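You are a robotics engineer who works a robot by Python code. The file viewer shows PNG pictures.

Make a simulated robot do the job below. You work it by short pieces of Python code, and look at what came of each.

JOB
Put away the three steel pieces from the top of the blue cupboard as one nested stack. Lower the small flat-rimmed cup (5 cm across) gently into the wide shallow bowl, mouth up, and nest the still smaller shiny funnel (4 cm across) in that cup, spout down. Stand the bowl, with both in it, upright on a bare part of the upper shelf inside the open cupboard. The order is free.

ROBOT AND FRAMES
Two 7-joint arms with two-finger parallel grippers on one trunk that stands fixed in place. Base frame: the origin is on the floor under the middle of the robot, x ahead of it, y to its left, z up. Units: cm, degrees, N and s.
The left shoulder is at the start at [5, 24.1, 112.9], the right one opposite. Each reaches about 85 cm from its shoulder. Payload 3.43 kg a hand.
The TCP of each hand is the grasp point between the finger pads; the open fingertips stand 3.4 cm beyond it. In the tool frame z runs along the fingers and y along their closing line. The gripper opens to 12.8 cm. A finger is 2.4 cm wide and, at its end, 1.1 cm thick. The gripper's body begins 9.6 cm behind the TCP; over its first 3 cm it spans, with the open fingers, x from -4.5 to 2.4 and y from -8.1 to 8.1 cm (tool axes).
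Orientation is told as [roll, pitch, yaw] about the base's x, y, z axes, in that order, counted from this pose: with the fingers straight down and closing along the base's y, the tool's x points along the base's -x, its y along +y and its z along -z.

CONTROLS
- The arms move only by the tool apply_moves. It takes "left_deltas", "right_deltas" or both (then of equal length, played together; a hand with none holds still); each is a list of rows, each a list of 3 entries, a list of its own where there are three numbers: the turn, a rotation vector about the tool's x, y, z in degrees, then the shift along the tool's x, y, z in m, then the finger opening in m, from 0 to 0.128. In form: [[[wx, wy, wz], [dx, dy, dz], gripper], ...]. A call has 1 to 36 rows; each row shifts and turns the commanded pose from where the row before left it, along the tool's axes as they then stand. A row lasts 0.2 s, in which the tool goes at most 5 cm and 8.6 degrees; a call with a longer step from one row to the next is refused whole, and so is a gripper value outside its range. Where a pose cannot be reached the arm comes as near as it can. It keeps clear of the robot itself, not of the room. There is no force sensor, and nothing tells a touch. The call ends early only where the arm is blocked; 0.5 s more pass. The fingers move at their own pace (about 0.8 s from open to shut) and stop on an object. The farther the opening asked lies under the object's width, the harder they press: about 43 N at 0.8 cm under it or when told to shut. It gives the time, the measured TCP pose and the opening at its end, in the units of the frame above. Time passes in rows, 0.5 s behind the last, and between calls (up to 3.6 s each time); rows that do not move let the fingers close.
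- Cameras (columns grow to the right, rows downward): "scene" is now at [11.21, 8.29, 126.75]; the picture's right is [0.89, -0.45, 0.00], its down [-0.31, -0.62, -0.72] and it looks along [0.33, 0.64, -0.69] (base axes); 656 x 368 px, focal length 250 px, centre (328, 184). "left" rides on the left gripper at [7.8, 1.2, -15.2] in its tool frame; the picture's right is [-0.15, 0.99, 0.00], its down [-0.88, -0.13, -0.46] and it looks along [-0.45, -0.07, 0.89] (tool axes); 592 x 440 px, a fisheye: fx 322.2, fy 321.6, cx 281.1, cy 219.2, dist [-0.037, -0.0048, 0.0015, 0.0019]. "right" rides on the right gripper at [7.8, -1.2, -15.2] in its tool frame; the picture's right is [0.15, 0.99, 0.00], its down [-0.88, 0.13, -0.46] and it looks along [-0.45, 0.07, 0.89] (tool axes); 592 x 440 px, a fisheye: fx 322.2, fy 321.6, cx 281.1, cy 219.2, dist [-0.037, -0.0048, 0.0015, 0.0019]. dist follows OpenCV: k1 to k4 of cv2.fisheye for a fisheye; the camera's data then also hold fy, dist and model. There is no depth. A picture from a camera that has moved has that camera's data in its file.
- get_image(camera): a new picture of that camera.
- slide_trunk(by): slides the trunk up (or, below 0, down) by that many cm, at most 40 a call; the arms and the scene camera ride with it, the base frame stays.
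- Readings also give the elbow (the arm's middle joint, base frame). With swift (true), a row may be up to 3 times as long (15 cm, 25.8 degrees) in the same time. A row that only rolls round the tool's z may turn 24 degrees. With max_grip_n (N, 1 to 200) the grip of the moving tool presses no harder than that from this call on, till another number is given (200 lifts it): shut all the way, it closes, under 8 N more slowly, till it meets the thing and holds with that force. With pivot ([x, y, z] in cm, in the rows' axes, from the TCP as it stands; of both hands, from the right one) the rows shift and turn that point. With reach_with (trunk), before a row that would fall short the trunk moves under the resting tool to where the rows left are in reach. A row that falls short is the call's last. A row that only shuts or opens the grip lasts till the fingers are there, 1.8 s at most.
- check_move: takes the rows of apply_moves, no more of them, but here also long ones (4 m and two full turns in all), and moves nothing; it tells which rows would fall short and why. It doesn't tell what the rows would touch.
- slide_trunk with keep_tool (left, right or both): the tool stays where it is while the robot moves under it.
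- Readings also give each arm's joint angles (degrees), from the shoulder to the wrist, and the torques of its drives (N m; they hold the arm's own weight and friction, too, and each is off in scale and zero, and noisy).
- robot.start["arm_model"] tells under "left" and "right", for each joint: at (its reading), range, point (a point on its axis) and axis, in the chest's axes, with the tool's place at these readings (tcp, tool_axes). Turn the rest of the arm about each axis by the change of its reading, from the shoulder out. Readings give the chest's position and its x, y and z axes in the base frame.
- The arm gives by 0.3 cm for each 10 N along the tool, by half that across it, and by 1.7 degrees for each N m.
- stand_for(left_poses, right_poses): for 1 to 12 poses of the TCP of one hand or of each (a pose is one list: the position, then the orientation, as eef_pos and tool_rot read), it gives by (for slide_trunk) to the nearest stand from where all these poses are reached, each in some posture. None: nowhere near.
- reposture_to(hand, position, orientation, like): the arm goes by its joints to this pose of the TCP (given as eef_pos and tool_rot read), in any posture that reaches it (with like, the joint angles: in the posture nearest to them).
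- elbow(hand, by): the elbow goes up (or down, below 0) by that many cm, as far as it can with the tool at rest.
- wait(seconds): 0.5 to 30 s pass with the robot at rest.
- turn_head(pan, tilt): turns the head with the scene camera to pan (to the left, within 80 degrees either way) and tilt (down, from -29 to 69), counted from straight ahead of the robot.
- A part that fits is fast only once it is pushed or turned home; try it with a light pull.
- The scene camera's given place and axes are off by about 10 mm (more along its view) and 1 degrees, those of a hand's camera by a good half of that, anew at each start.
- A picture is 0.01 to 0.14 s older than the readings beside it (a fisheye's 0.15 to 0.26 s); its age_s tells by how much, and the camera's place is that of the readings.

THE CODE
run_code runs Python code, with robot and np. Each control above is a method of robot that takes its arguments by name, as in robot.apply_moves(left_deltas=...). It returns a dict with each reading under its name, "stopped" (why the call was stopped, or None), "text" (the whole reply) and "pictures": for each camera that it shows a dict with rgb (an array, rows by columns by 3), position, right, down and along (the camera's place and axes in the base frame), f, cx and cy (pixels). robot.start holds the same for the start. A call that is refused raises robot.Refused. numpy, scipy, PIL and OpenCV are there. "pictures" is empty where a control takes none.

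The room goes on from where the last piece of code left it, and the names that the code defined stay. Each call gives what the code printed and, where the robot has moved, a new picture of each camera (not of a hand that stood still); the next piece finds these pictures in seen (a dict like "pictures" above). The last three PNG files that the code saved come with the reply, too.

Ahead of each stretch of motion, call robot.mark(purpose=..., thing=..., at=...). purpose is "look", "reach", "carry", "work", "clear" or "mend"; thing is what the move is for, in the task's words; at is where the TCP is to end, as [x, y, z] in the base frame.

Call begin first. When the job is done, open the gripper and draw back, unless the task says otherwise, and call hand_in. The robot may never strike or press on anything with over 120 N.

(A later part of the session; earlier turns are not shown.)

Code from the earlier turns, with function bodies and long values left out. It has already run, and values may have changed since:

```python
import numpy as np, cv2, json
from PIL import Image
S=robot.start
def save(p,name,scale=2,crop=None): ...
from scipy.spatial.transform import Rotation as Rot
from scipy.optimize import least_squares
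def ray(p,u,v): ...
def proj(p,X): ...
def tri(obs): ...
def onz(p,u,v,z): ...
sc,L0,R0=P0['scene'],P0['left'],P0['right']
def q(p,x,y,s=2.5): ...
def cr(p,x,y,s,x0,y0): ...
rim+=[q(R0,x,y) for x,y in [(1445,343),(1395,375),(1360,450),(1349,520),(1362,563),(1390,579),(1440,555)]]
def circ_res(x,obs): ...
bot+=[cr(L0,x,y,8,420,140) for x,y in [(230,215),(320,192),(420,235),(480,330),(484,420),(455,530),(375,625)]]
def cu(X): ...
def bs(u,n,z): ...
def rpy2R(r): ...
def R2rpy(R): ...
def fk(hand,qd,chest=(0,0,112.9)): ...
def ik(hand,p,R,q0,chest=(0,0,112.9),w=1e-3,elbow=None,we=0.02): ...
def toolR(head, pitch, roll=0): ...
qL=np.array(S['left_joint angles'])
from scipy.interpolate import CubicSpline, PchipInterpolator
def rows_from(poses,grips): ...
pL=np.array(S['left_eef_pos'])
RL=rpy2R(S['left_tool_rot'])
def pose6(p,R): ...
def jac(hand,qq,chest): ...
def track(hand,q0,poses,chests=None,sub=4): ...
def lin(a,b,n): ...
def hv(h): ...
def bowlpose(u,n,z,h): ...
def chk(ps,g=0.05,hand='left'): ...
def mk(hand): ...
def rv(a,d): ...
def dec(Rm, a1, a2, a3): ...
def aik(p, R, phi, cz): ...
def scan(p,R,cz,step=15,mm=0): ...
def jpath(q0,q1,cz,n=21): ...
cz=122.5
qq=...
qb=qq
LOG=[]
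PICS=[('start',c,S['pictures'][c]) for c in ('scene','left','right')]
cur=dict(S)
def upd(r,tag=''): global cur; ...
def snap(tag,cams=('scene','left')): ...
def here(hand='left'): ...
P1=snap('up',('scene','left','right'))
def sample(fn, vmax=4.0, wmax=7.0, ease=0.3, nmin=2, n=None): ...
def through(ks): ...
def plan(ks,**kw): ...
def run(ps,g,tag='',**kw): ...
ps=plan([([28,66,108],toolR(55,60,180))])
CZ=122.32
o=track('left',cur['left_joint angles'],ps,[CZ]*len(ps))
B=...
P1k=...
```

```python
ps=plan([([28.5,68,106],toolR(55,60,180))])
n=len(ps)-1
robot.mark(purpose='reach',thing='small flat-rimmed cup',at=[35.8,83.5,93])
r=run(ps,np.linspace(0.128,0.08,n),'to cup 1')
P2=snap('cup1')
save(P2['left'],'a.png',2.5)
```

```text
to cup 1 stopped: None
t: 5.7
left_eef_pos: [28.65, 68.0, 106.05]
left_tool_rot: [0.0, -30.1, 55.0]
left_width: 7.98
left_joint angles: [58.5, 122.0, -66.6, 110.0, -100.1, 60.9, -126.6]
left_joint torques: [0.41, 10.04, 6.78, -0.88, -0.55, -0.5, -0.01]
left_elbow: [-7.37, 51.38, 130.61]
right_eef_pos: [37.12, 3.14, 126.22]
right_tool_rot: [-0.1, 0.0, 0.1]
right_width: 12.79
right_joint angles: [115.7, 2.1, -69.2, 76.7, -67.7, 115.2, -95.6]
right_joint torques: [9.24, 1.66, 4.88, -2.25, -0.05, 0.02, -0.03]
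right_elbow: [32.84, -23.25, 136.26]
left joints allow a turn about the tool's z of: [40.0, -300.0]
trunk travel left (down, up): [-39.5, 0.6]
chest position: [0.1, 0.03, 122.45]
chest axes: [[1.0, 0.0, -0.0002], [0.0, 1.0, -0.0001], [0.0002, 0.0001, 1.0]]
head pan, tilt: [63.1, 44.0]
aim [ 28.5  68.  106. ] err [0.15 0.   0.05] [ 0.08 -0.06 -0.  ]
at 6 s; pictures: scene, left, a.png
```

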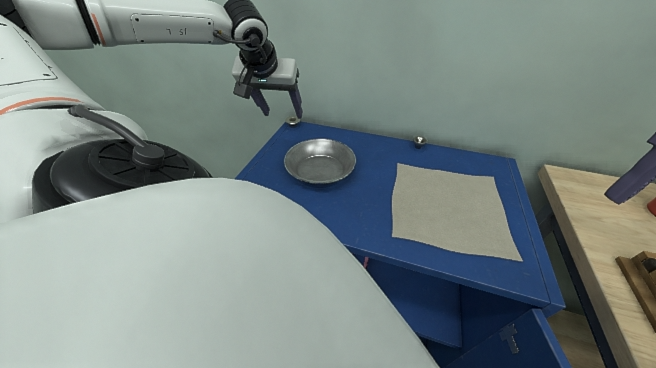

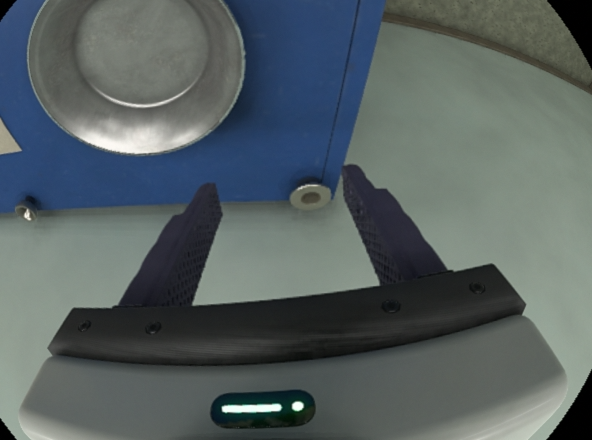

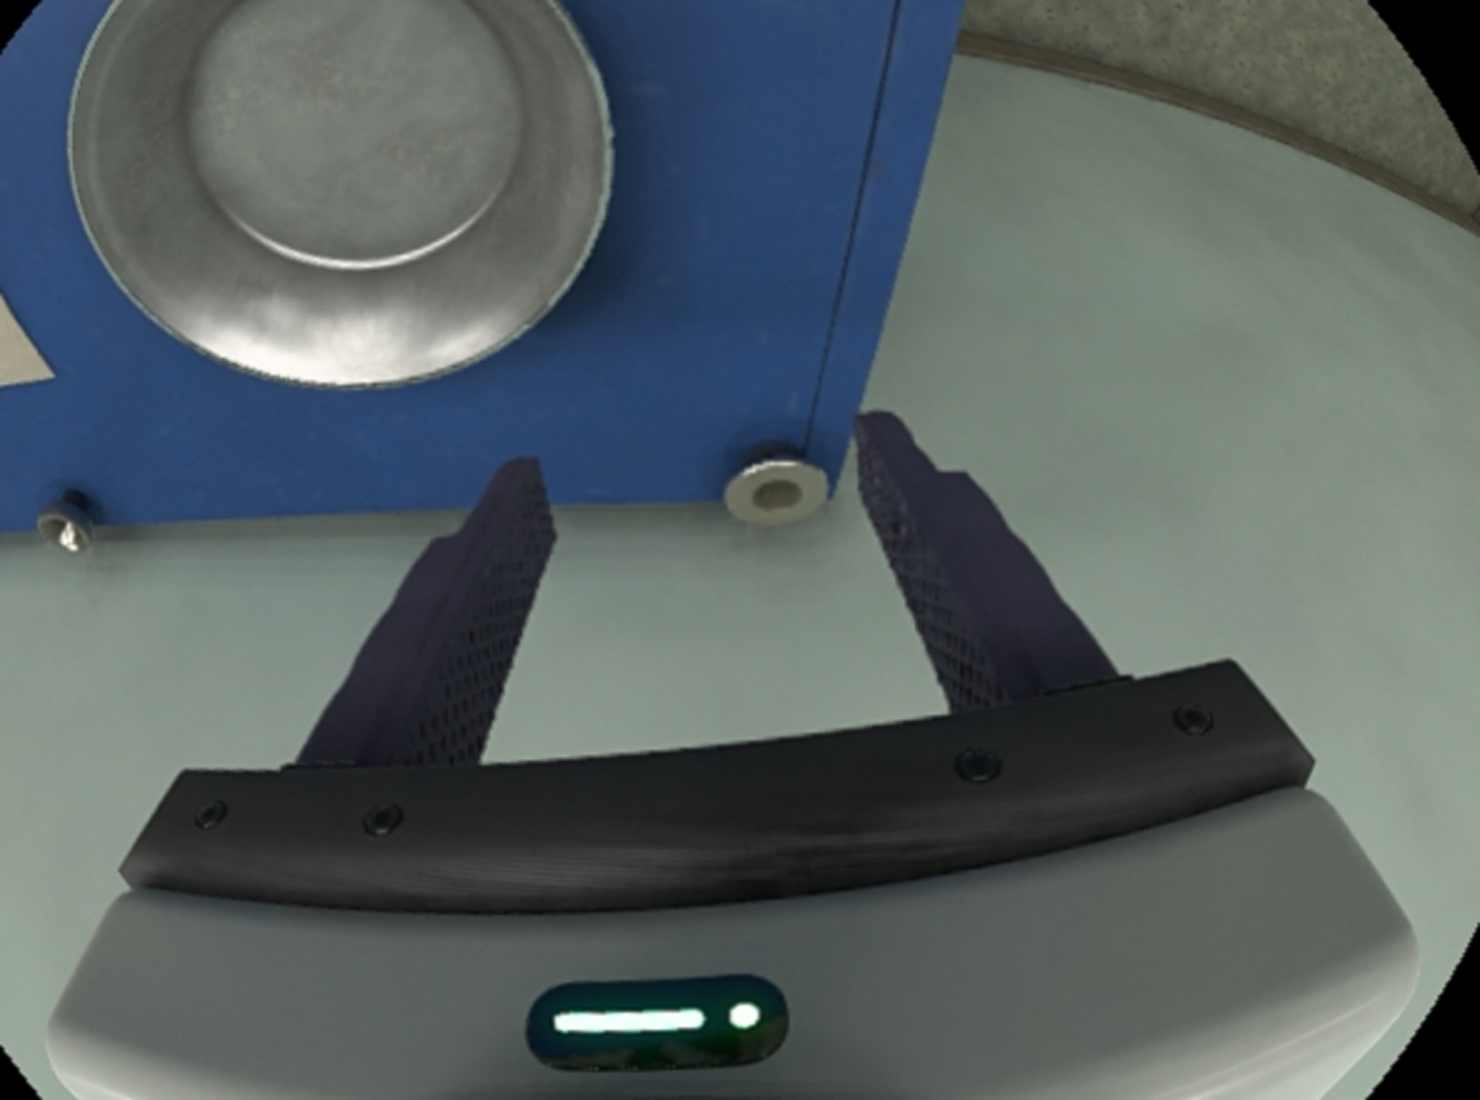

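```python
def crop(p,cx,cy,hw,hh,s,gain=1.0):
    im=p['rgb'];M=np.array([[1/s,0,cx-hw+0.5/s-0.5],[0,1/s,cy-hh+0.5/s-0.5]])
    o=cv2.warpAffine(np.ascontiguousarray(im),M,(int(2*hw*s),int(2*hh*s)),flags=cv2.INTER_CUBIC|cv2.WARP_INVERSE_MAP)
    if gain!=1: o=(255*(o/255.)**(1/gain)).astype(np.uint8)
    return o
L2=P2['left']
Image.fromarray(np.hstack([crop(L2,310,192,32,32,12,1.3),crop(L2,28,208,24,24,16,1.3)])).save('a.png')
Image.fromarray(np.hstack([crop(L2,205,200,32,32,12,1.6),crop(L2,358,185,32,32,12,1.6)])).save('b.png')
Image.fromarray(crop(P2['scene'],270,70,70,60,8,1.3)).save('c.png')
print(tri([q(L2,776,492),q(L0,1363,490),q(sc,726,234)]))
print(tri([q(L2,66,527),q(sc,1070,283),q(P1['scene'],1049,351)]))
print(tri([q(L2,56,377),q(sc,1010,339),q(R0,1246,671)]))
h=here()
for sy in (-1,1):
    for sx in (1,-1): print(sy,sx,proj(L2,h[0]+h[1]@np.array([1.2*sx,4*sy,3.4])))
```

```text
(array([35.84, 82.4 , 92.54]), [0.39, 0.5, 0.46])
(array([66.87, 54.34, 91.43]), [0.01, 0.08, 0.08])
(array([56.08, 50.79, 88.97]), [0.3, 0.15, 0.3])
-1 1 [[213.4  187.34]]
-1 -1 [[221.74 220.9 ]]
1 1 [[341.14 169.56]]
1 -1 [[343.8  204.76]]
at 6 s; pictures: a.png, b.png, c.png
```

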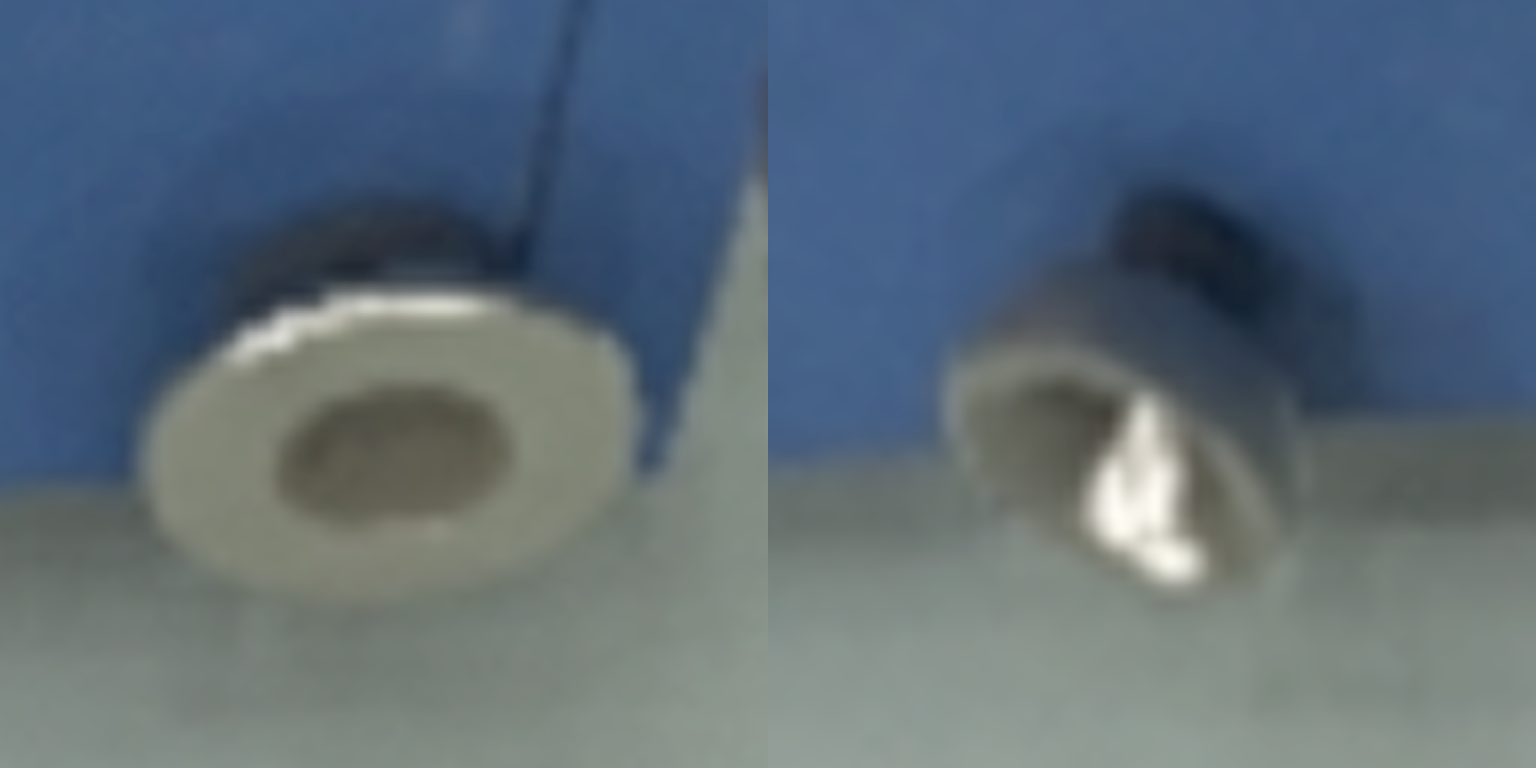

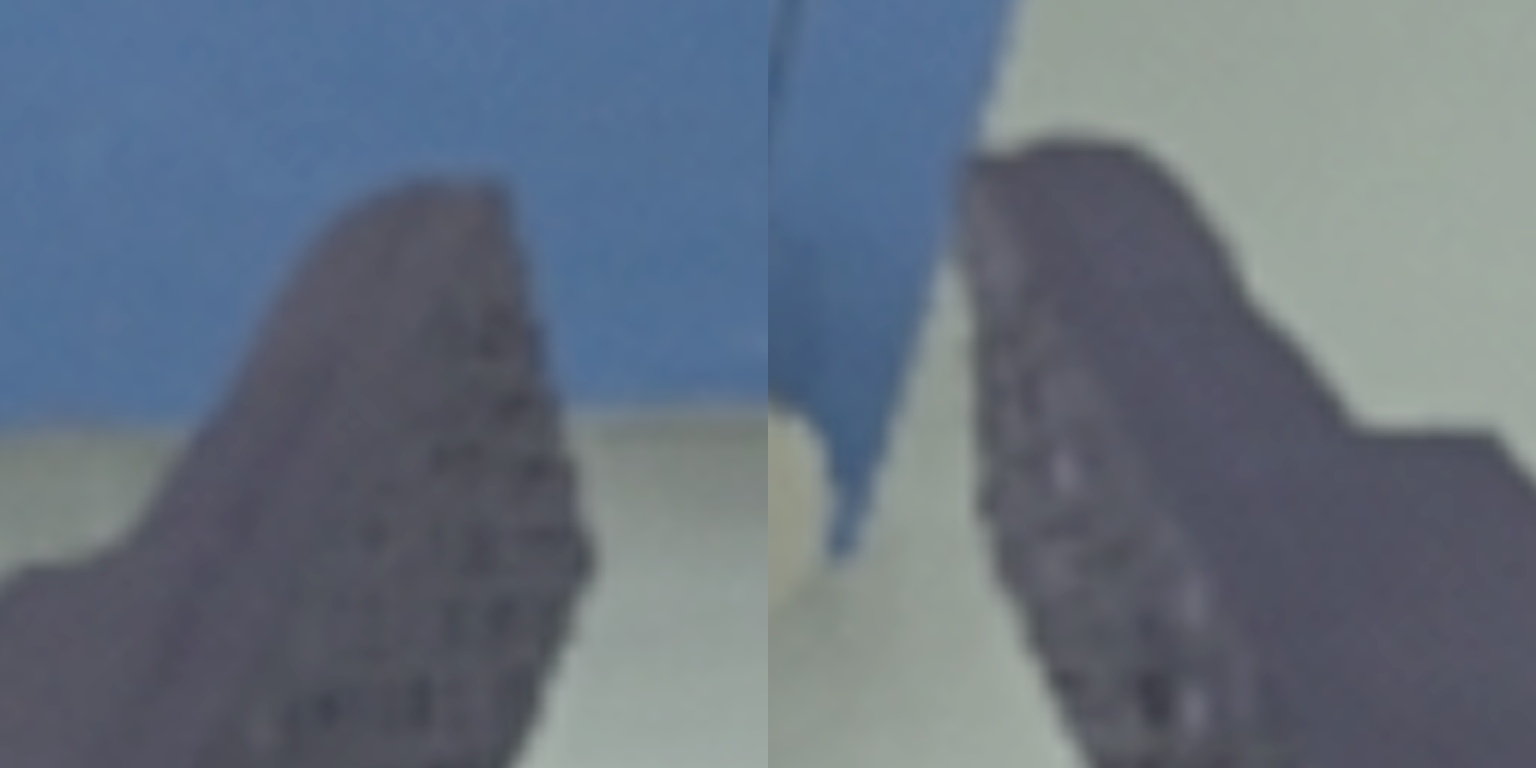

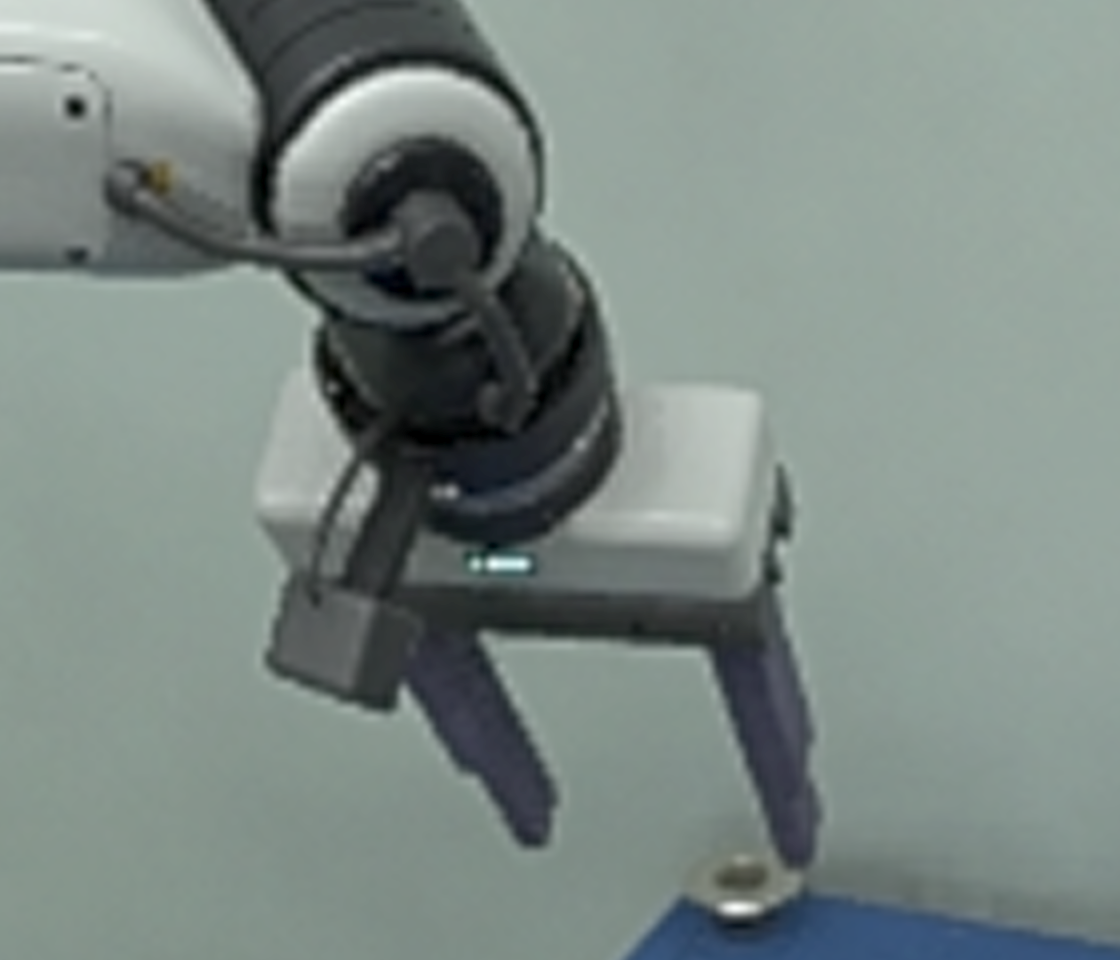

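```python
from scipy.ndimage import map_coordinates
PV={(t,c):p for t,c,p in PICS}
def corr(p,e):
    Rc=np.stack([p['right'],p['down'],p['along']],1).astype(float)
    u_,s_,vt=np.linalg.svd(Rc);Rc=u_@vt
    R2=Rc@Rot.from_rotvec(np.radians(e[3:])).as_matrix()
    o=dict(p);o['position']=np.array(p['position'])+Rc@e[:3];o['right'],o['down'],o['along']=R2.T
    return o
PAR=dict(left=np.zeros(6),right=np.zeros(6),scene=np.zeros(6),cb=np.array([57.2,4.6,45.,89.,74.,45.]),
 bowl=np.array([34,57,94,9.6,89.3,6.2]),cup=np.array([35.9,82.7,92.2,2.5,1.15]),fun=np.array([67,54.4,92,2.0]),
 cFL=np.array([38.6,30.1,89.3]),cFR=np.array([58.7,13.6,89.3]),cBL=np.array([56.1,50.8,89.2]),cBR=np.array([75,34,89.2]),
 sFR=np.array([57.5,8.4,46.9]),sFL=np.array([9,57.2,47.1]),tip=np.array([1.1,3.4]))
def cam(k,P=None): return corr(PV[k],(P or PAR)[k[1]])
def cbp(P,u,n,dz=0):
    x,y,a,zt,w,d=P['cb'];a=np.radians(a);u=np.atleast_1d(u)*w;n=np.atleast_1d(n)*d
    u,n=np.broadcast_arrays(u,n)
    return np.stack([x-u*np.sin(a)+n*np.cos(a),y+u*np.cos(a)+n*np.sin(a),np.full(u.shape,zt+dz)],1)
def circ(c,z,r,t): return np.stack([c[0]+r*np.cos(t),c[1]+r*np.sin(t),np.full(len(t),z)],1)
CUR={'rim':lambda P,t:circ(P['bowl'],P['bowl'][2],P['bowl'][3],t),'bot':lambda P,t:circ(P['bowl'],P['bowl'][4],P['bowl'][5],t),
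 'cupo':lambda P,t:circ(P['cup'],P['cup'][2],P['cup'][3],t),'cupi':lambda P,t:circ(P['cup'],P['cup'][2],P['cup'][4],t),
 'funo':lambda P,t:circ(P['fun'],P['fun'][2],P['fun'][3],t),
 'back':lambda P,t:cbp(P,t,1),'lside':lambda P,t:cbp(P,1,t),'rside':lambda P,t:cbp(P,0,t),'front':lambda P,t:cbp(P,t,0)}
PTS=[]  # (view, fn(P)->X, u, v, sigma)
def addp(k,name,x,y,s=2.5,x0=0,y0=0,sig=0.6):
    f=name if callable(name) else (lambda P,name=name:P[name])
    PTS.append((k,f,(x+.5)/s-.5+x0,(y+.5)/s-.5+y0,sig))
s0,s1,l0,l1,l2,r0,r1=('start','scene'),('up','scene'),('start','left'),('up','left'),('cup1','left'),('start','right'),('up','right')
FR=lambda P:cbp(P,0,0)[0];BR=lambda P:cbp(P,0,1)[0];FL=lambda P:cbp(P,1,0)[0];BL=lambda P:cbp(P,1,1)[0]
for k,nm,x,y in [(s0,'cFL',1003,520),(r0,'cFL',1137,428),(l0,'cFL',806,584),(s1,'cFL',981,592),(s0,'cFR',1379,584),(r0,'cFR',818,670),(s1,'cFR',1307,654),
  (s0,'cBL',1010,339),(r0,'cBL',1246,671),(s1,'cBL',993,408),(l2,'cBL',56,377),(s0,'cBR',1279,372),(s1,'cBR',1234,443),
  (s0,FR,1513,707),(r0,FR,686,632),(s1,FR,1410,767),(s0,BR,1331,329),(s1,BR,1286,398),(l0,FL,1128,101),(l2,BL,832,499),
  (s0,'sFR',1184,843),(r0,'sFR',727,430),(l0,'sFR',622,568),(s1,'sFR',1152,866),(r0,'sFL',1196,126),(l0,'sFL',962,154)]: addp(k,nm,x,y,sig=0.8)
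for k,nm,x,y in [(l1,'cFL',317,212),(l1,'cBL',402,264),(l1,'cFR',257,292),(r1,'cFL',430,155),(r1,'cFR',321,238),(r1,'cBL',478,245)]: addp(k,nm,x,y,s=1,sig=1.0)
def tipf(k,sx,sy,w):
    h=PV[k]['tcp'];return lambda P:h[0]+h[1]@np.array([P['tip'][0]*sx,w/2*sy,P['tip'][1]])
addp(l2,tipf(l2,1,-1,7.98),510,178,12,173,168);addp(l2,tipf(l2,-1,-1,7.98),598,565,12,173,168)
addp(l2,tipf(l2,1,1,7.98),958-768,155,12,326,153);addp(l2,tipf(l2,-1,1,7.98),985-768,565,12,326,153,sig=1.5)
EDG={}  # (view,curve)->(t,uv,normal,sigma)
def snapedge(k,name,ts,half=3.0,test=None,chan=None,sig=0.5,minmag=8,sign=0):
    c=cam(k);X=CUR[name](PAR,ts);uv=proj(c,X);tg=proj(c,CUR[name](PAR,ts+1e-3))-uv
    tg/=np.linalg.norm(tg,axis=1)[:,None];nr=np.stack([tg[:,1],-tg[:,0]],1)
    cen=proj(c,cbp(PAR,.5,.5) if name in('back','lside','rside','front') else CUR[name](PAR,np.linspace(0,6.283,8,endpoint=False)).mean(0))
    nr*=np.sign(((uv-cen)*nr).sum(1))[:,None]
    im=PV[k]['rgb'].astype(float);H,W=im.shape[:2];ds=np.arange(-half-2.5,half+2.51,0.125);out=[]
    for t,a,n_ in zip(ts,uv,nr):
        if not(6<a[0]<W-6 and 6<a[1]<H-6):continue
        xy=a+ds[:,None]*n_
        pr=np.stack([map_coordinates(im[...,i],[xy[:,1],xy[:,0]],order=1,mode='nearest') for i in range(3)],1)
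        f=pr@(np.array(chan) if chan is not None else np.array([.4,.5,.1]))
        g=f[8:]-f[:-8];dd=ds[4:-4];gm=np.abs(g) if sign==0 else g*sign
        ok=np.abs(dd)<=half;i=np.argmax(np.where(ok,gm,-1e9))
        if gm[i]<minmag or abs(dd[i])>half-.2:continue
        w=np.where(np.abs(dd-dd[i])<1.2,np.maximum(gm-gm[i]*.5,0),0);d0=(w*dd).sum()/w.sum()
        j=int(round((d0-ds[0])/.125));ins=pr[max(j-18,0)];outs=pr[min(j+18,len(ds)-1)]
        if test is not None and not test(ins,outs,a):continue
        out.append((t,*(a+d0*n_),*n_))
    if out: o=np.array(out);EDG[(k,name)]=(o[:,0],o[:,1:3],o[:,3:5],sig)
    return len(out)
blue=lambda c:c[2]-c[0]>0.32*c[2] and c[1]>c[0]*1.15
metal=lambda c:c[1]>=c[2]-4 and c[1]>60
def ba(free=None,verbose=True):
    ks=free or list(PAR.keys());x0=np.concatenate([PAR[k] for k in ks])
    def unp(x):
        P=dict(PAR);i=0
        for k in ks:P[k]=x[i:i+len(PAR[k])];i+=len(PAR[k])
        return P
    def res(x,split=False):
        P=unp(x);C={};r=[];lab=[]
        def gc(k):
            if k not in C:C[k]=cam(k,P)
            return C[k]
        r.append(np.concatenate([(proj(gc(k),f(P))[0]-[u,v])/s for k,f,u,v,s in PTS]));lab.append('pts')
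        for (k,nm),(t,uv,nr,s) in EDG.items():
            r.append(((proj(gc(k),CUR[nm](P,t))-uv)*nr).sum(1)/s);lab.append((k,nm))
        r.append(np.concatenate([P['left']/([.45]*3+[.5]*3),P['right']/([.45]*3+[.5]*3),P['scene']/([.8]*3+[.8]*3),(P['tip']-[1.15,3.4])/[.1,.1]]+[f(P) for f in PRI]));lab.append('prior')
        return (r,lab) if split else np.concatenate(r)
    o=least_squares(res,x0,loss='soft_l1',f_scale=1.5,max_nfev=40);PAR.update(unp(o.x))
    if verbose:
        sd=np.sqrt(np.diag(np.linalg.pinv(o.jac.T@o.jac)));i=0
        for k in ks:print(k,PAR[k],'+-',sd[i:i+len(PAR[k])]);i+=len(PAR[k])
        if verbose>1:
            for r_,l in zip(*res(o.x,True)):print(l,len(r_),'rms',np.sqrt((r_**2).mean()).round(2),'mean',r_.mean().round(2))
PRI=[lambda P:np.array([(P[c][2]-P['cb'][3]-0.15)/0.15 for c in('cFL','cFR','cBL','cBR')])]
ba(['left','right','scene','cb','cFL','cFR','cBL','cBR','sFR','sFL','tip'])
def draw(k,names,box=None,s=3,gain=1.2):
    p=PV[k];H,W=p['rgb'].shape[:2];cx,cy,hw,hh=box or (W/2,H/2,W/2,H/2);im=crop(p,cx,cy,hw,hh,s,gain).copy();c=cam(k)
    T=lambda uv:(uv-[cx-hw,cy-hh]+.5)*s-.5
    for nm in names:
        ts=np.linspace(0,1,60) if nm in('back','lside','rside','front') else np.linspace(0,2*np.pi,90)
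        cv2.polylines(im,[np.round(T(proj(c,CUR[nm](PAR,ts)))*8).astype(np.int32)],False,(255,255,0),1,cv2.LINE_AA,3)
        if (k,nm) in EDG:
            for a in T(EDG[(k,nm)][1]):cv2.circle(im,tuple(int(round(x)) for x in a),2,(255,0,0),-1)
    return im
Image.fromarray(draw(l2,list(CUR),s=2.5)).save('a.png')
```

```text
left [-0.31  0.46 -0.21  0.29  0.78 -0.22] +- [0.1  0.11 0.14 0.25 0.27 0.19]
right [-0.25  0.19 -0.26 -0.56  0.22  0.03] +- [0.35 0.32 0.35 0.34 0.31 0.26]
scene [ 0.87 -0.19  0.4   0.31 -0.24 -0.35] +- [0.36 0.34 0.35 0.23 0.29 0.31]
cb [57.93  4.83 45.21 89.26 75.13 45.46] +- [0.49 0.31 0.25 0.37 0.58 0.38]
cFL [39.36 30.65 89.46] +- [0.33 0.23 0.39]
cFR [59.58 13.92 89.42] +- [0.48 0.28 0.39]
cBL [56.64 51.1  89.35] +- [0.39 0.23 0.34]
cBR [76.85 34.09 89.42] +- [0.67 0.37 0.39]
sFR [59.27  9.06 44.99] +- [0.93 0.39 1.65]
sFL [ 8.89 59.2  44.45] +- [0.38 0.95 1.96]
tip [1.15 3.39] +- [0.03 0.1 ]
at 6 s; pictures: a.png
```

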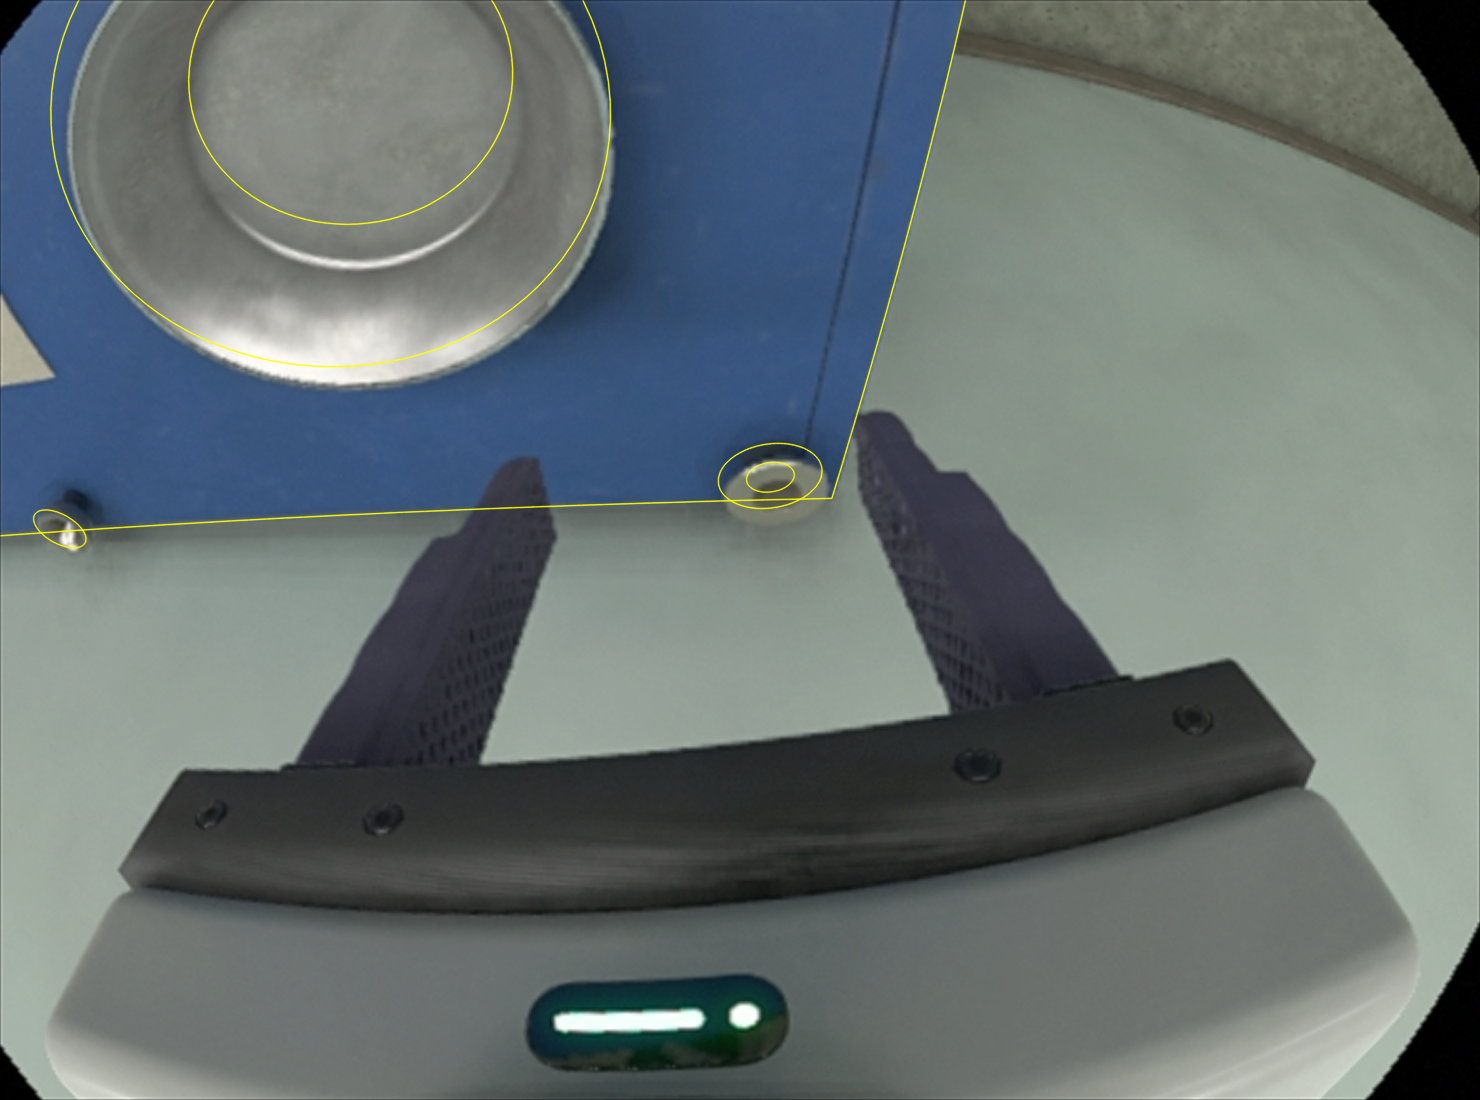

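```python
def cq(k,x,y,s=2.5,x0=0,y0=0): return (cam(k),(x+.5)/s-.5+x0,(y+.5)/s-.5+y0)
X,e=tri([cq(l2,776,492),cq(l0,1363,490),cq(s0,726,234),cq(s1,732,301)]);print(X,e);PAR['cup'][:3]=X
X,e=tri([cq(l2,66,529),cq(s0,1070,282),cq(s1,1049,350)]);print(X,e);PAR['fun'][:3]=X
rimo=[(cam(s0 if p is sc else l0 if p is L0 else r0),u,v) for p,u,v in rim]+[cq(l2,x,y) for x,y in [(68,140),(110,275),(220,362),(360,390),(520,340),(600,220),(605,90)]]
r=least_squares(circ_res,[36,57,93,9],args=(rimo,));print('rim',r.x,np.round(r.fun,2));PAR['bowl'][:4]=r.x
boto=[(cam(s0 if p is sc else l0),u,v) for p,u,v in bot]+[cq(l2,x,y) for x,y in [(188,120),(235,220),(360,266),(470,225),(522,110)]]
r=least_squares(circ_res,[36,57,89,6],args=(boto,));print('bot',r.x,np.round(r.fun,2));PAR['bowl'][4:]=r.x[2:]
T48=np.linspace(0,2*np.pi,48,endpoint=False);T24=T48[::2];TL=np.linspace(.03,.97,24)
views=[s0,s1,l0,l1,l2,r0,r1]
FREE=[k for k in PAR if k!='fun']
for it in range(2):
    for k in views:
        a=snapedge(k,'rim',T48,test=lambda i,o,a:blue(o) and metal(i),chan=[1,.3,-.8],sign=-1,sig=.6)
        b=[snapedge(k,nm,TL,test=lambda i,o,a:blue(i) and not blue(o) and o[1]>=o[2]-2,chan=[1,.3,-.9],sign=1,sig=.6) for nm in('back','lside','rside')]
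        c=0
        if k in(l0,l1,l2,s0,s1): c=snapedge(k,'cupo',T24,half=2,test=lambda i,o,a:blue(o),chan=[1,.3,-.8],sign=-1,sig=.6)
        if k in(l2,): snapedge(k,'cupi',T24,half=2,sign=1,minmag=5,sig=.5)
        print(k,a,b,c)
    ba(FREE,verbose=2*it)
Image.fromarray(draw(l2,list(CUR),s=2.5)).save('a.png')
Image.fromarray(np.hstack([draw(l2,list(CUR),(310,192,32,32),12),draw(l0,list(CUR),(540,195,32,32),12)])).save('b.png')
```

```text
[36.35 83.87 92.14] [0.09, 0.1, 0.03, 0.16]
[67.6  54.9  91.73] [0.22, 0.04, 0.21]
rim [34.64 57.86 93.85  9.81] [ 0.04  0.21  0.38  0.17  0.07 -0.19 -0.11  0.06 -0.   -0.11 -0.07 -0.05  0.01  0.02  0.03 -0.06 -0.14 -0.16  0.01 -0.03 -0.02 -0.13  0.06  0.3   0.21  0.3
  0.02 -0.18 -0.12 -0.37 -0.07  0.07  0.2   0.22 -0.25 -0.34]
bot [34.54 57.86 90.23  6.5 ] [ 0.17  0.15  0.03  0.08 -0.08  0.06  0.17  0.05  0.09 -0.13 -0.14 -0.22 -0.04 -0.08 -0.24 -0.01  0.19  0.1  -0.14]
('start', 'scene') 48 [24, 23, 11] 8
('up', 'scene') 48 [23, 17, 19] 10
('start', 'left') 27 [6, 23, 0] 12
('up', 'left') 29 [5, 23, 3] 13
('cup1', 'left') 18 [13, 13, 0] 13
('start', 'right') 33 [10, 0, 3] 0
('up', 'right') 48 [13, 19, 7] 0
('start', 'scene') 48 [24, 22, 11] 8
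('up', 'scene') 48 [23, 17, 19] 9
('start', 'left') 27 [6, 23, 0] 12
('up', 'left') 28 [5, 23, 3] 12
('cup1', 'left') 27 [13, 13, 0] 13
('start', 'right') 34 [10, 0, 6] 0
('up', 'right') 48 [13, 19, 7] 0
left [-0.18  0.64 -0.51  0.57  0.48 -0.04] +- [0.05 0.07 0.12 0.1  0.08 0.07]
right [ 0.19  0.03 -0.29 -0.18 -0.03  0.66] +- [0.16 0.17 0.19 0.09 0.13 0.13]
scene [ 0.62 -0.13  0.7   0.29  0.13 -0.06] +- [0.18 0.13 0.15 0.08 0.11 0.1 ]
cb [57.64  4.65 44.77 89.23 75.37 45.16] +- [0.21 0.12 0.12 0.17 0.16 0.14]
bowl [  34.72   57.76   93.77    9.76 2174.75 4505.73] +- [0.09 0.08 0.14 0.02 0.   0.  ]
cup [37.09 84.89 91.42  2.73  1.26] +- [0.14 0.23 0.21 0.03 0.02]
cFL [39.18 30.58 89.54] +- [0.16 0.13 0.23]
cFR [59.08 13.78 89.48] +- [0.25 0.13 0.23]
cBL [56.52 50.75 89.4 ] +- [0.18 0.14 0.19]
cBR [76.6  33.67 89.38] +- [0.4  0.24 0.23]
sFR [57.83  8.91 47.07] +- [0.55 0.16 1.11]
sFL [ 8.79 58.83 45.94] +- [0.32 0.69 1.31]
tip [1.16 3.28] +- [0.03 0.13]
pts 72 rms 0.82 mean -0.11
(('start', 'scene'), 'rim') 48 rms 0.46 mean -0.14
(('start', 'scene'), 'back') 24 rms 0.74 mean -0.07
(('start', 'scene'), 'lside') 22 rms 0.18 mean 0.06
(('start', 'scene'), 'rside') 11 rms 0.31 mean -0.2
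(('start', 'scene'), 'cupo') 8 rms 0.2 mean 0.01
(('up', 'scene'), 'rim') 48 rms 0.42 mean -0.08
(('up', 'scene'), 'back') 23 rms 0.51 mean 0.16
(('up', 'scene'), 'lside') 17 rms 0.27 mean 0.26
(('up', 'scene'), 'rside') 19 rms 0.67 mean 0.11
(('up', 'scene'), 'cupo') 9 rms 0.48 mean -0.23
(('start', 'left'), 'rim') 27 rms 0.67 mean -0.13
(('start', 'left'), 'back') 6 rms 1.27 mean 0.32
(('start', 'left'), 'lside') 23 rms 0.51 mean -0.49
(('start', 'left'), 'cupo') 12 rms 0.63 mean 0.05
(('up', 'left'), 'rim') 28 rms 0.62 mean 0.33
(('up', 'left'), 'back') 5 rms 0.51 mean -0.44
(('up', 'left'), 'lside') 23 rms 0.32 mean 0.28
(('up', 'left'), 'rside') 3 rms 0.4 mean -0.37
(('up', 'left'), 'cupo') 12 rms 0.78 mean -0.07
(('cup1', 'left'), 'rim') 27 rms 1.4 mean 0.22
(('cup1', 'left'), 'back') 13 rms 0.51 mean 0.27
(('cup1', 'left'), 'lside') 13 rms 0.23 mean -0.07
(('cup1', 'left'), 'cupo') 13 rms 0.61 mean -0.02
(('cup1', 'left'), 'cupi') 24 rms 0.6 mean 0.02
(('start', 'right'), 'rim') 34 rms 0.64 mean -0.15
(('start', 'right'), 'back') 10 rms 0.51 mean -0.47
(('start', 'right'), 'rside') 6 rms 1.11 mean -0.88
(('up', 'right'), 'rim') 48 rms 0.5 mean -0.04
(('up', 'right'), 'back') 13 rms 0.22 mean 0.13
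(('up', 'right'), 'lside') 19 rms 0.26 mean 0.18
(('up', 'right'), 'rside') 7 rms 0.44 mean 0.17
prior 24 rms 0.73 mean 0.23
at 6 s; pictures: a.png, b.png
```

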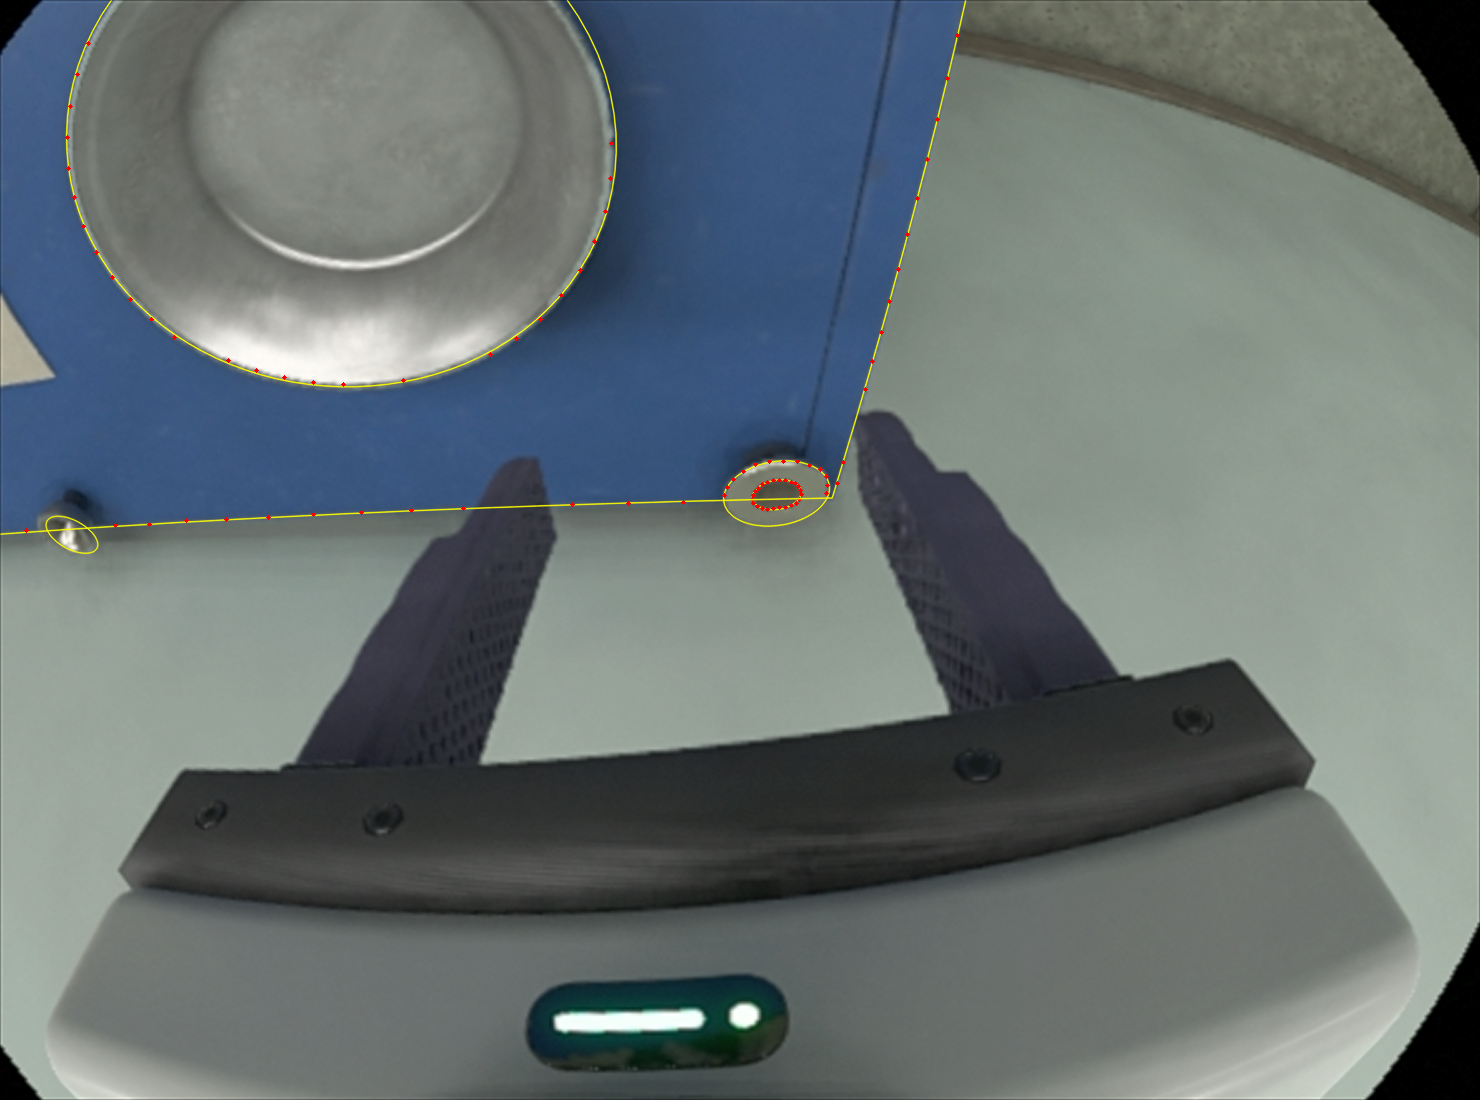

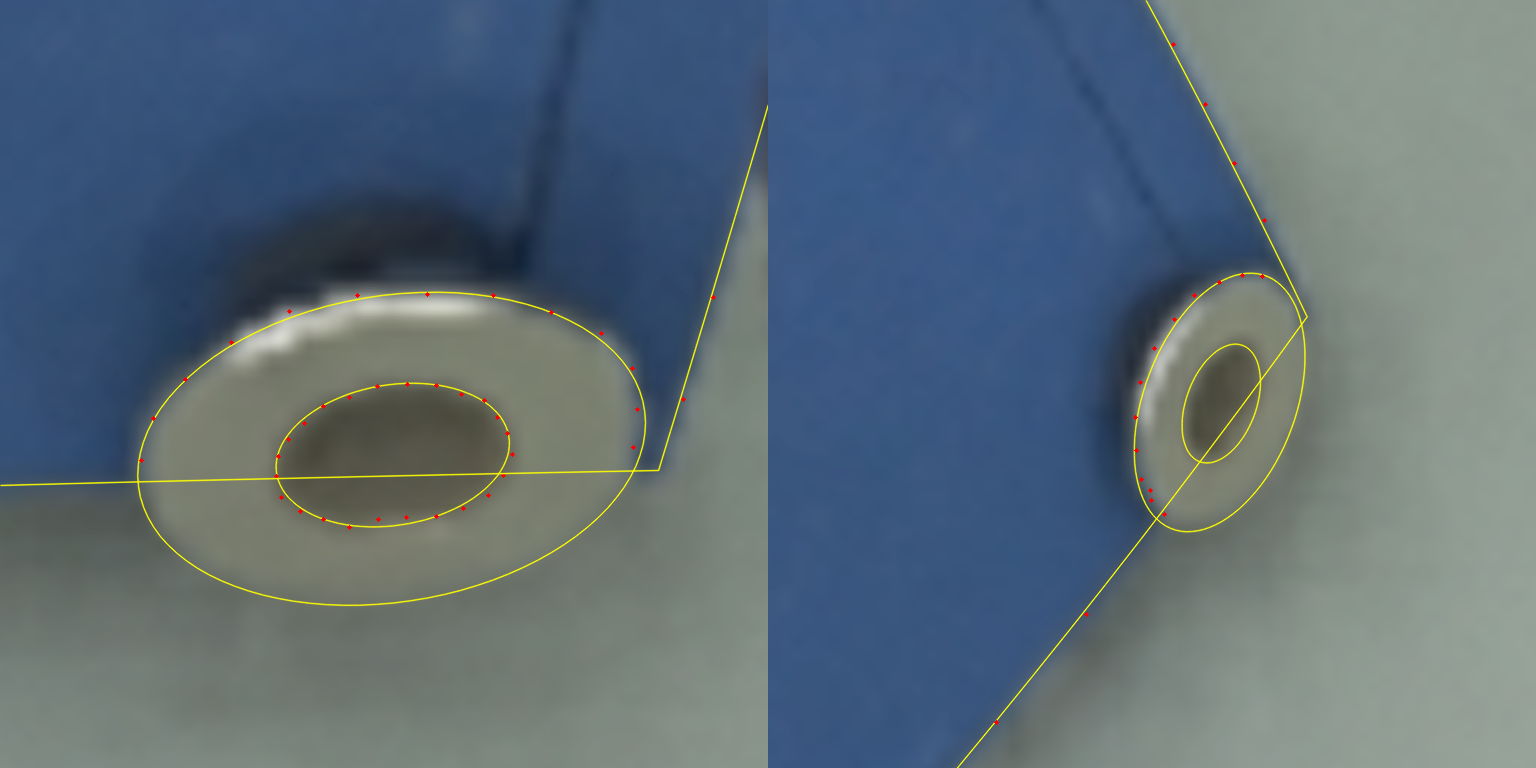

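```python
PAR['bowl'][4:]=[89.8,6.5]
Rg=toolR(52,58,180)
Cc=PAR['cup'][:3]-[0,0,0.1]
G=Cc-2.4*Rg[:,2]
pre=G-5.0*Rg[:,2]
print(G,pre)
ps=plan([(pre,Rg)],vmax=3.5);print(len(ps),chk(ps+[(G,Rg)]))
robot.mark(purpose='reach',thing='small flat-rimmed cup',at=[float(x) for x in G])
r=run(ps,np.linspace(0.08,0.076,len(ps)-1),'to cup 2')
P3=snap('cup2');PV={(t,c):p for t,c,p in PICS};l3=('cup2','left')
Image.fromarray(draw(l3,list(CUR),s=2.5)).save('a.png')
```

```text
[36.31 83.88 93.35] [34.67 81.8  97.59]
8 every row is in reach
to cup 2 stopped: None
t: 7.8
left_eef_pos: [34.51, 81.88, 97.74]
left_tool_rot: [0.3, -31.7, 51.9]
left_width: 7.98
left_joint angles: [54.9, 98.9, -72.3, 67.9, -93.3, 47.1, -152.4]
left_joint torques: [2.82, 12.25, 6.46, -1.12, -0.1, -0.54, -0.06]
left_elbow: [2.92, 55.02, 124.57]
right_eef_pos: [37.1, 3.13, 126.23]
right_tool_rot: [-0.1, 0.0, 0.1]
right_width: 12.79
right_joint angles: [115.7, 2.1, -69.2, 76.6, -67.7, 115.2, -95.6]
right_joint torques: [9.36, 1.57, 4.98, -2.17, -0.06, -0.01, -0.02]
right_elbow: [32.84, -23.25, 136.26]
left joints allow a turn about the tool's z of: [20.0, -320.0]
trunk travel left (down, up): [-39.5, 0.6]
chest position: [0.08, 0.02, 122.45]
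chest axes: [[1.0, 0.0, 0.0], [0.0, 1.0, 0.0], [0.0, 0.0, 1.0]]
head pan, tilt: [63.1, 44.0]
aim [34.67 81.8  97.59] err [-0.16  0.08  0.15] [-0.08  0.39  0.06]
at 8 s; pictures: scene, left, a.png
```

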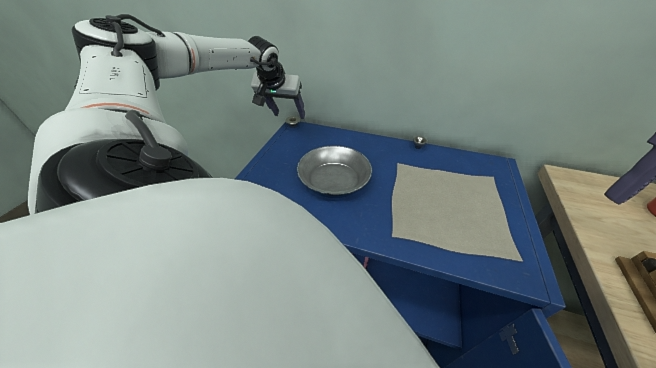

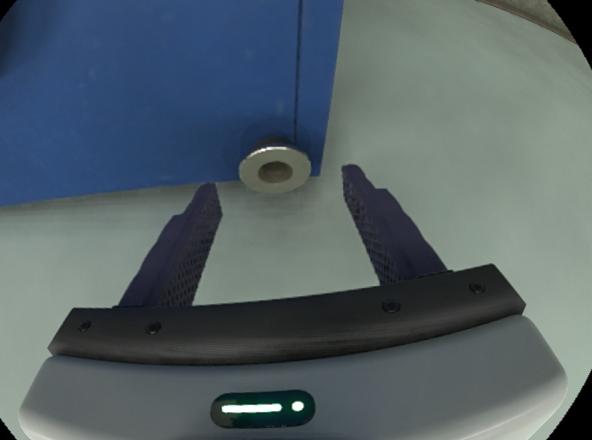

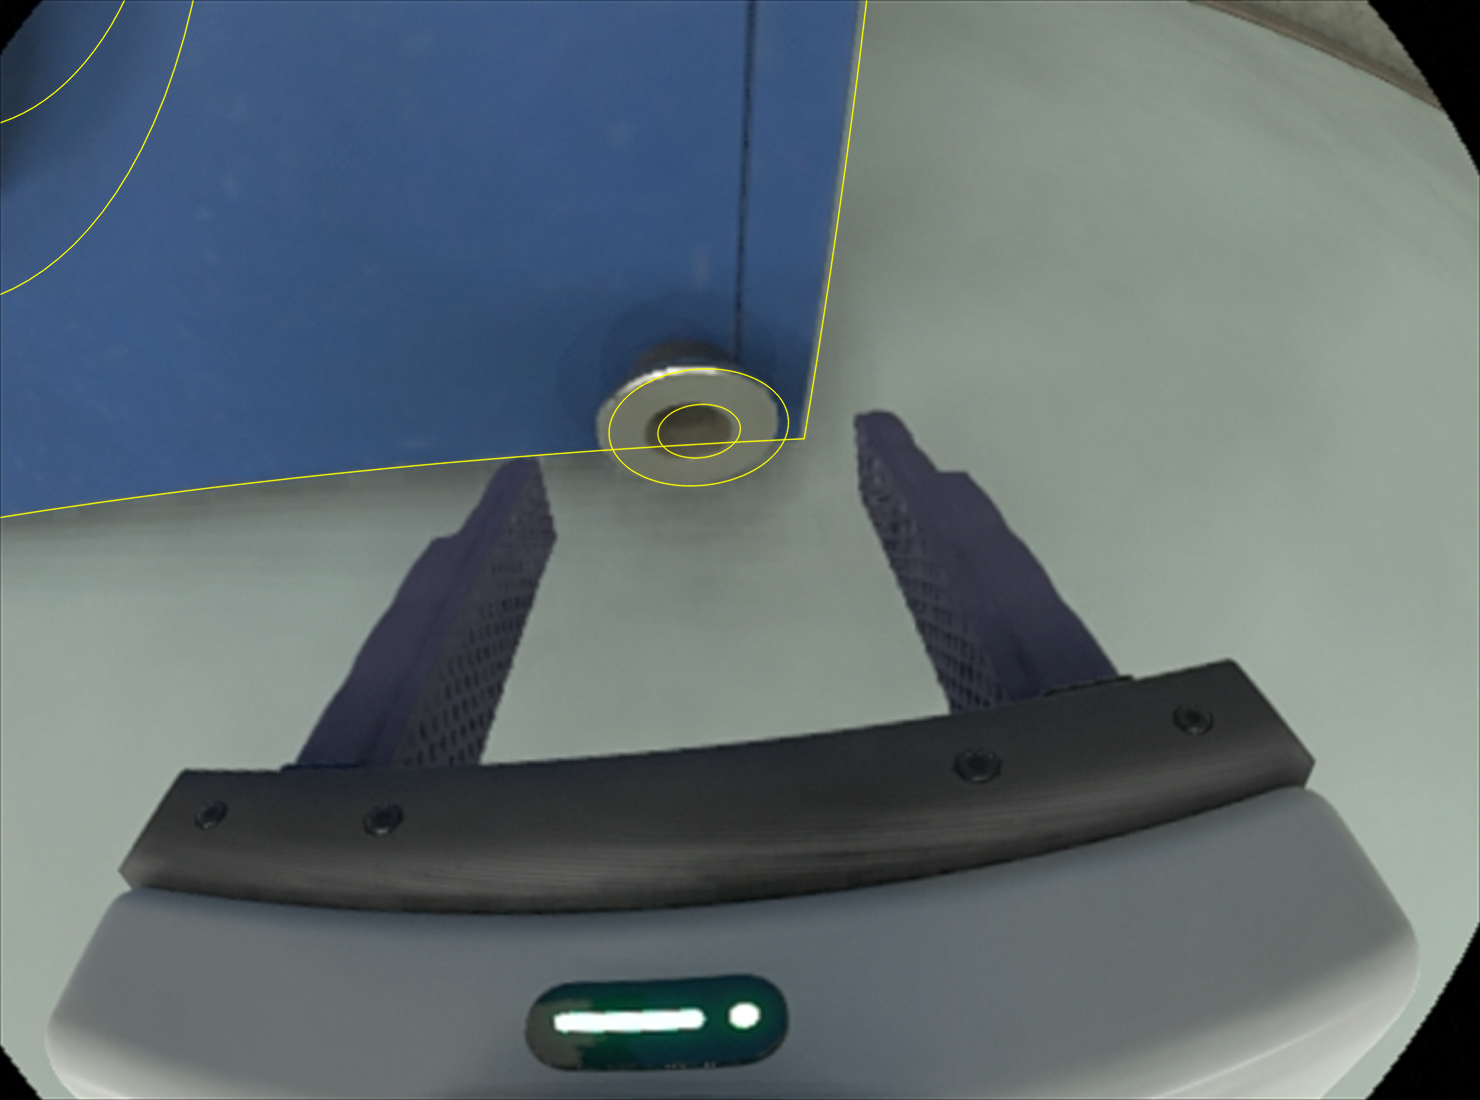

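```python
s2,s3=('cup1','scene'),('cup2','scene')
g=robot.get_image(camera='scene');print(g['text'])
Image.fromarray(np.vstack([draw(s2,['rim','cupo','funo'],(380,165,130,55),5),draw(s3,['rim','cupo','funo'],(380,165,130,55),5),crop(g['pictures']['scene'],380,165,130,55,5,1.2)])).save('a.png')
print('closest approach of TCP/camera to old bowl rim:',min(np.linalg.norm(circ(PAR['bowl'],93.8,9.8,T48)-(p+R@np.array(o)),axis=1).min() for p,R in ps for o in ([0,0,3.4],[0,5,3.4],[0,-5,3.4],[7.8,1.2,-15.2],[2.4,8,-9.6],[2.4,-8,-9.6])))
Image.fromarray(draw(l3,[],(275,165,50,45),12,1.4)).save('b.png')
```

```text
taken
closest approach of TCP/camera to old bowl rim: 7.470283111355166
at 8 s; pictures: a.png, b.png
```

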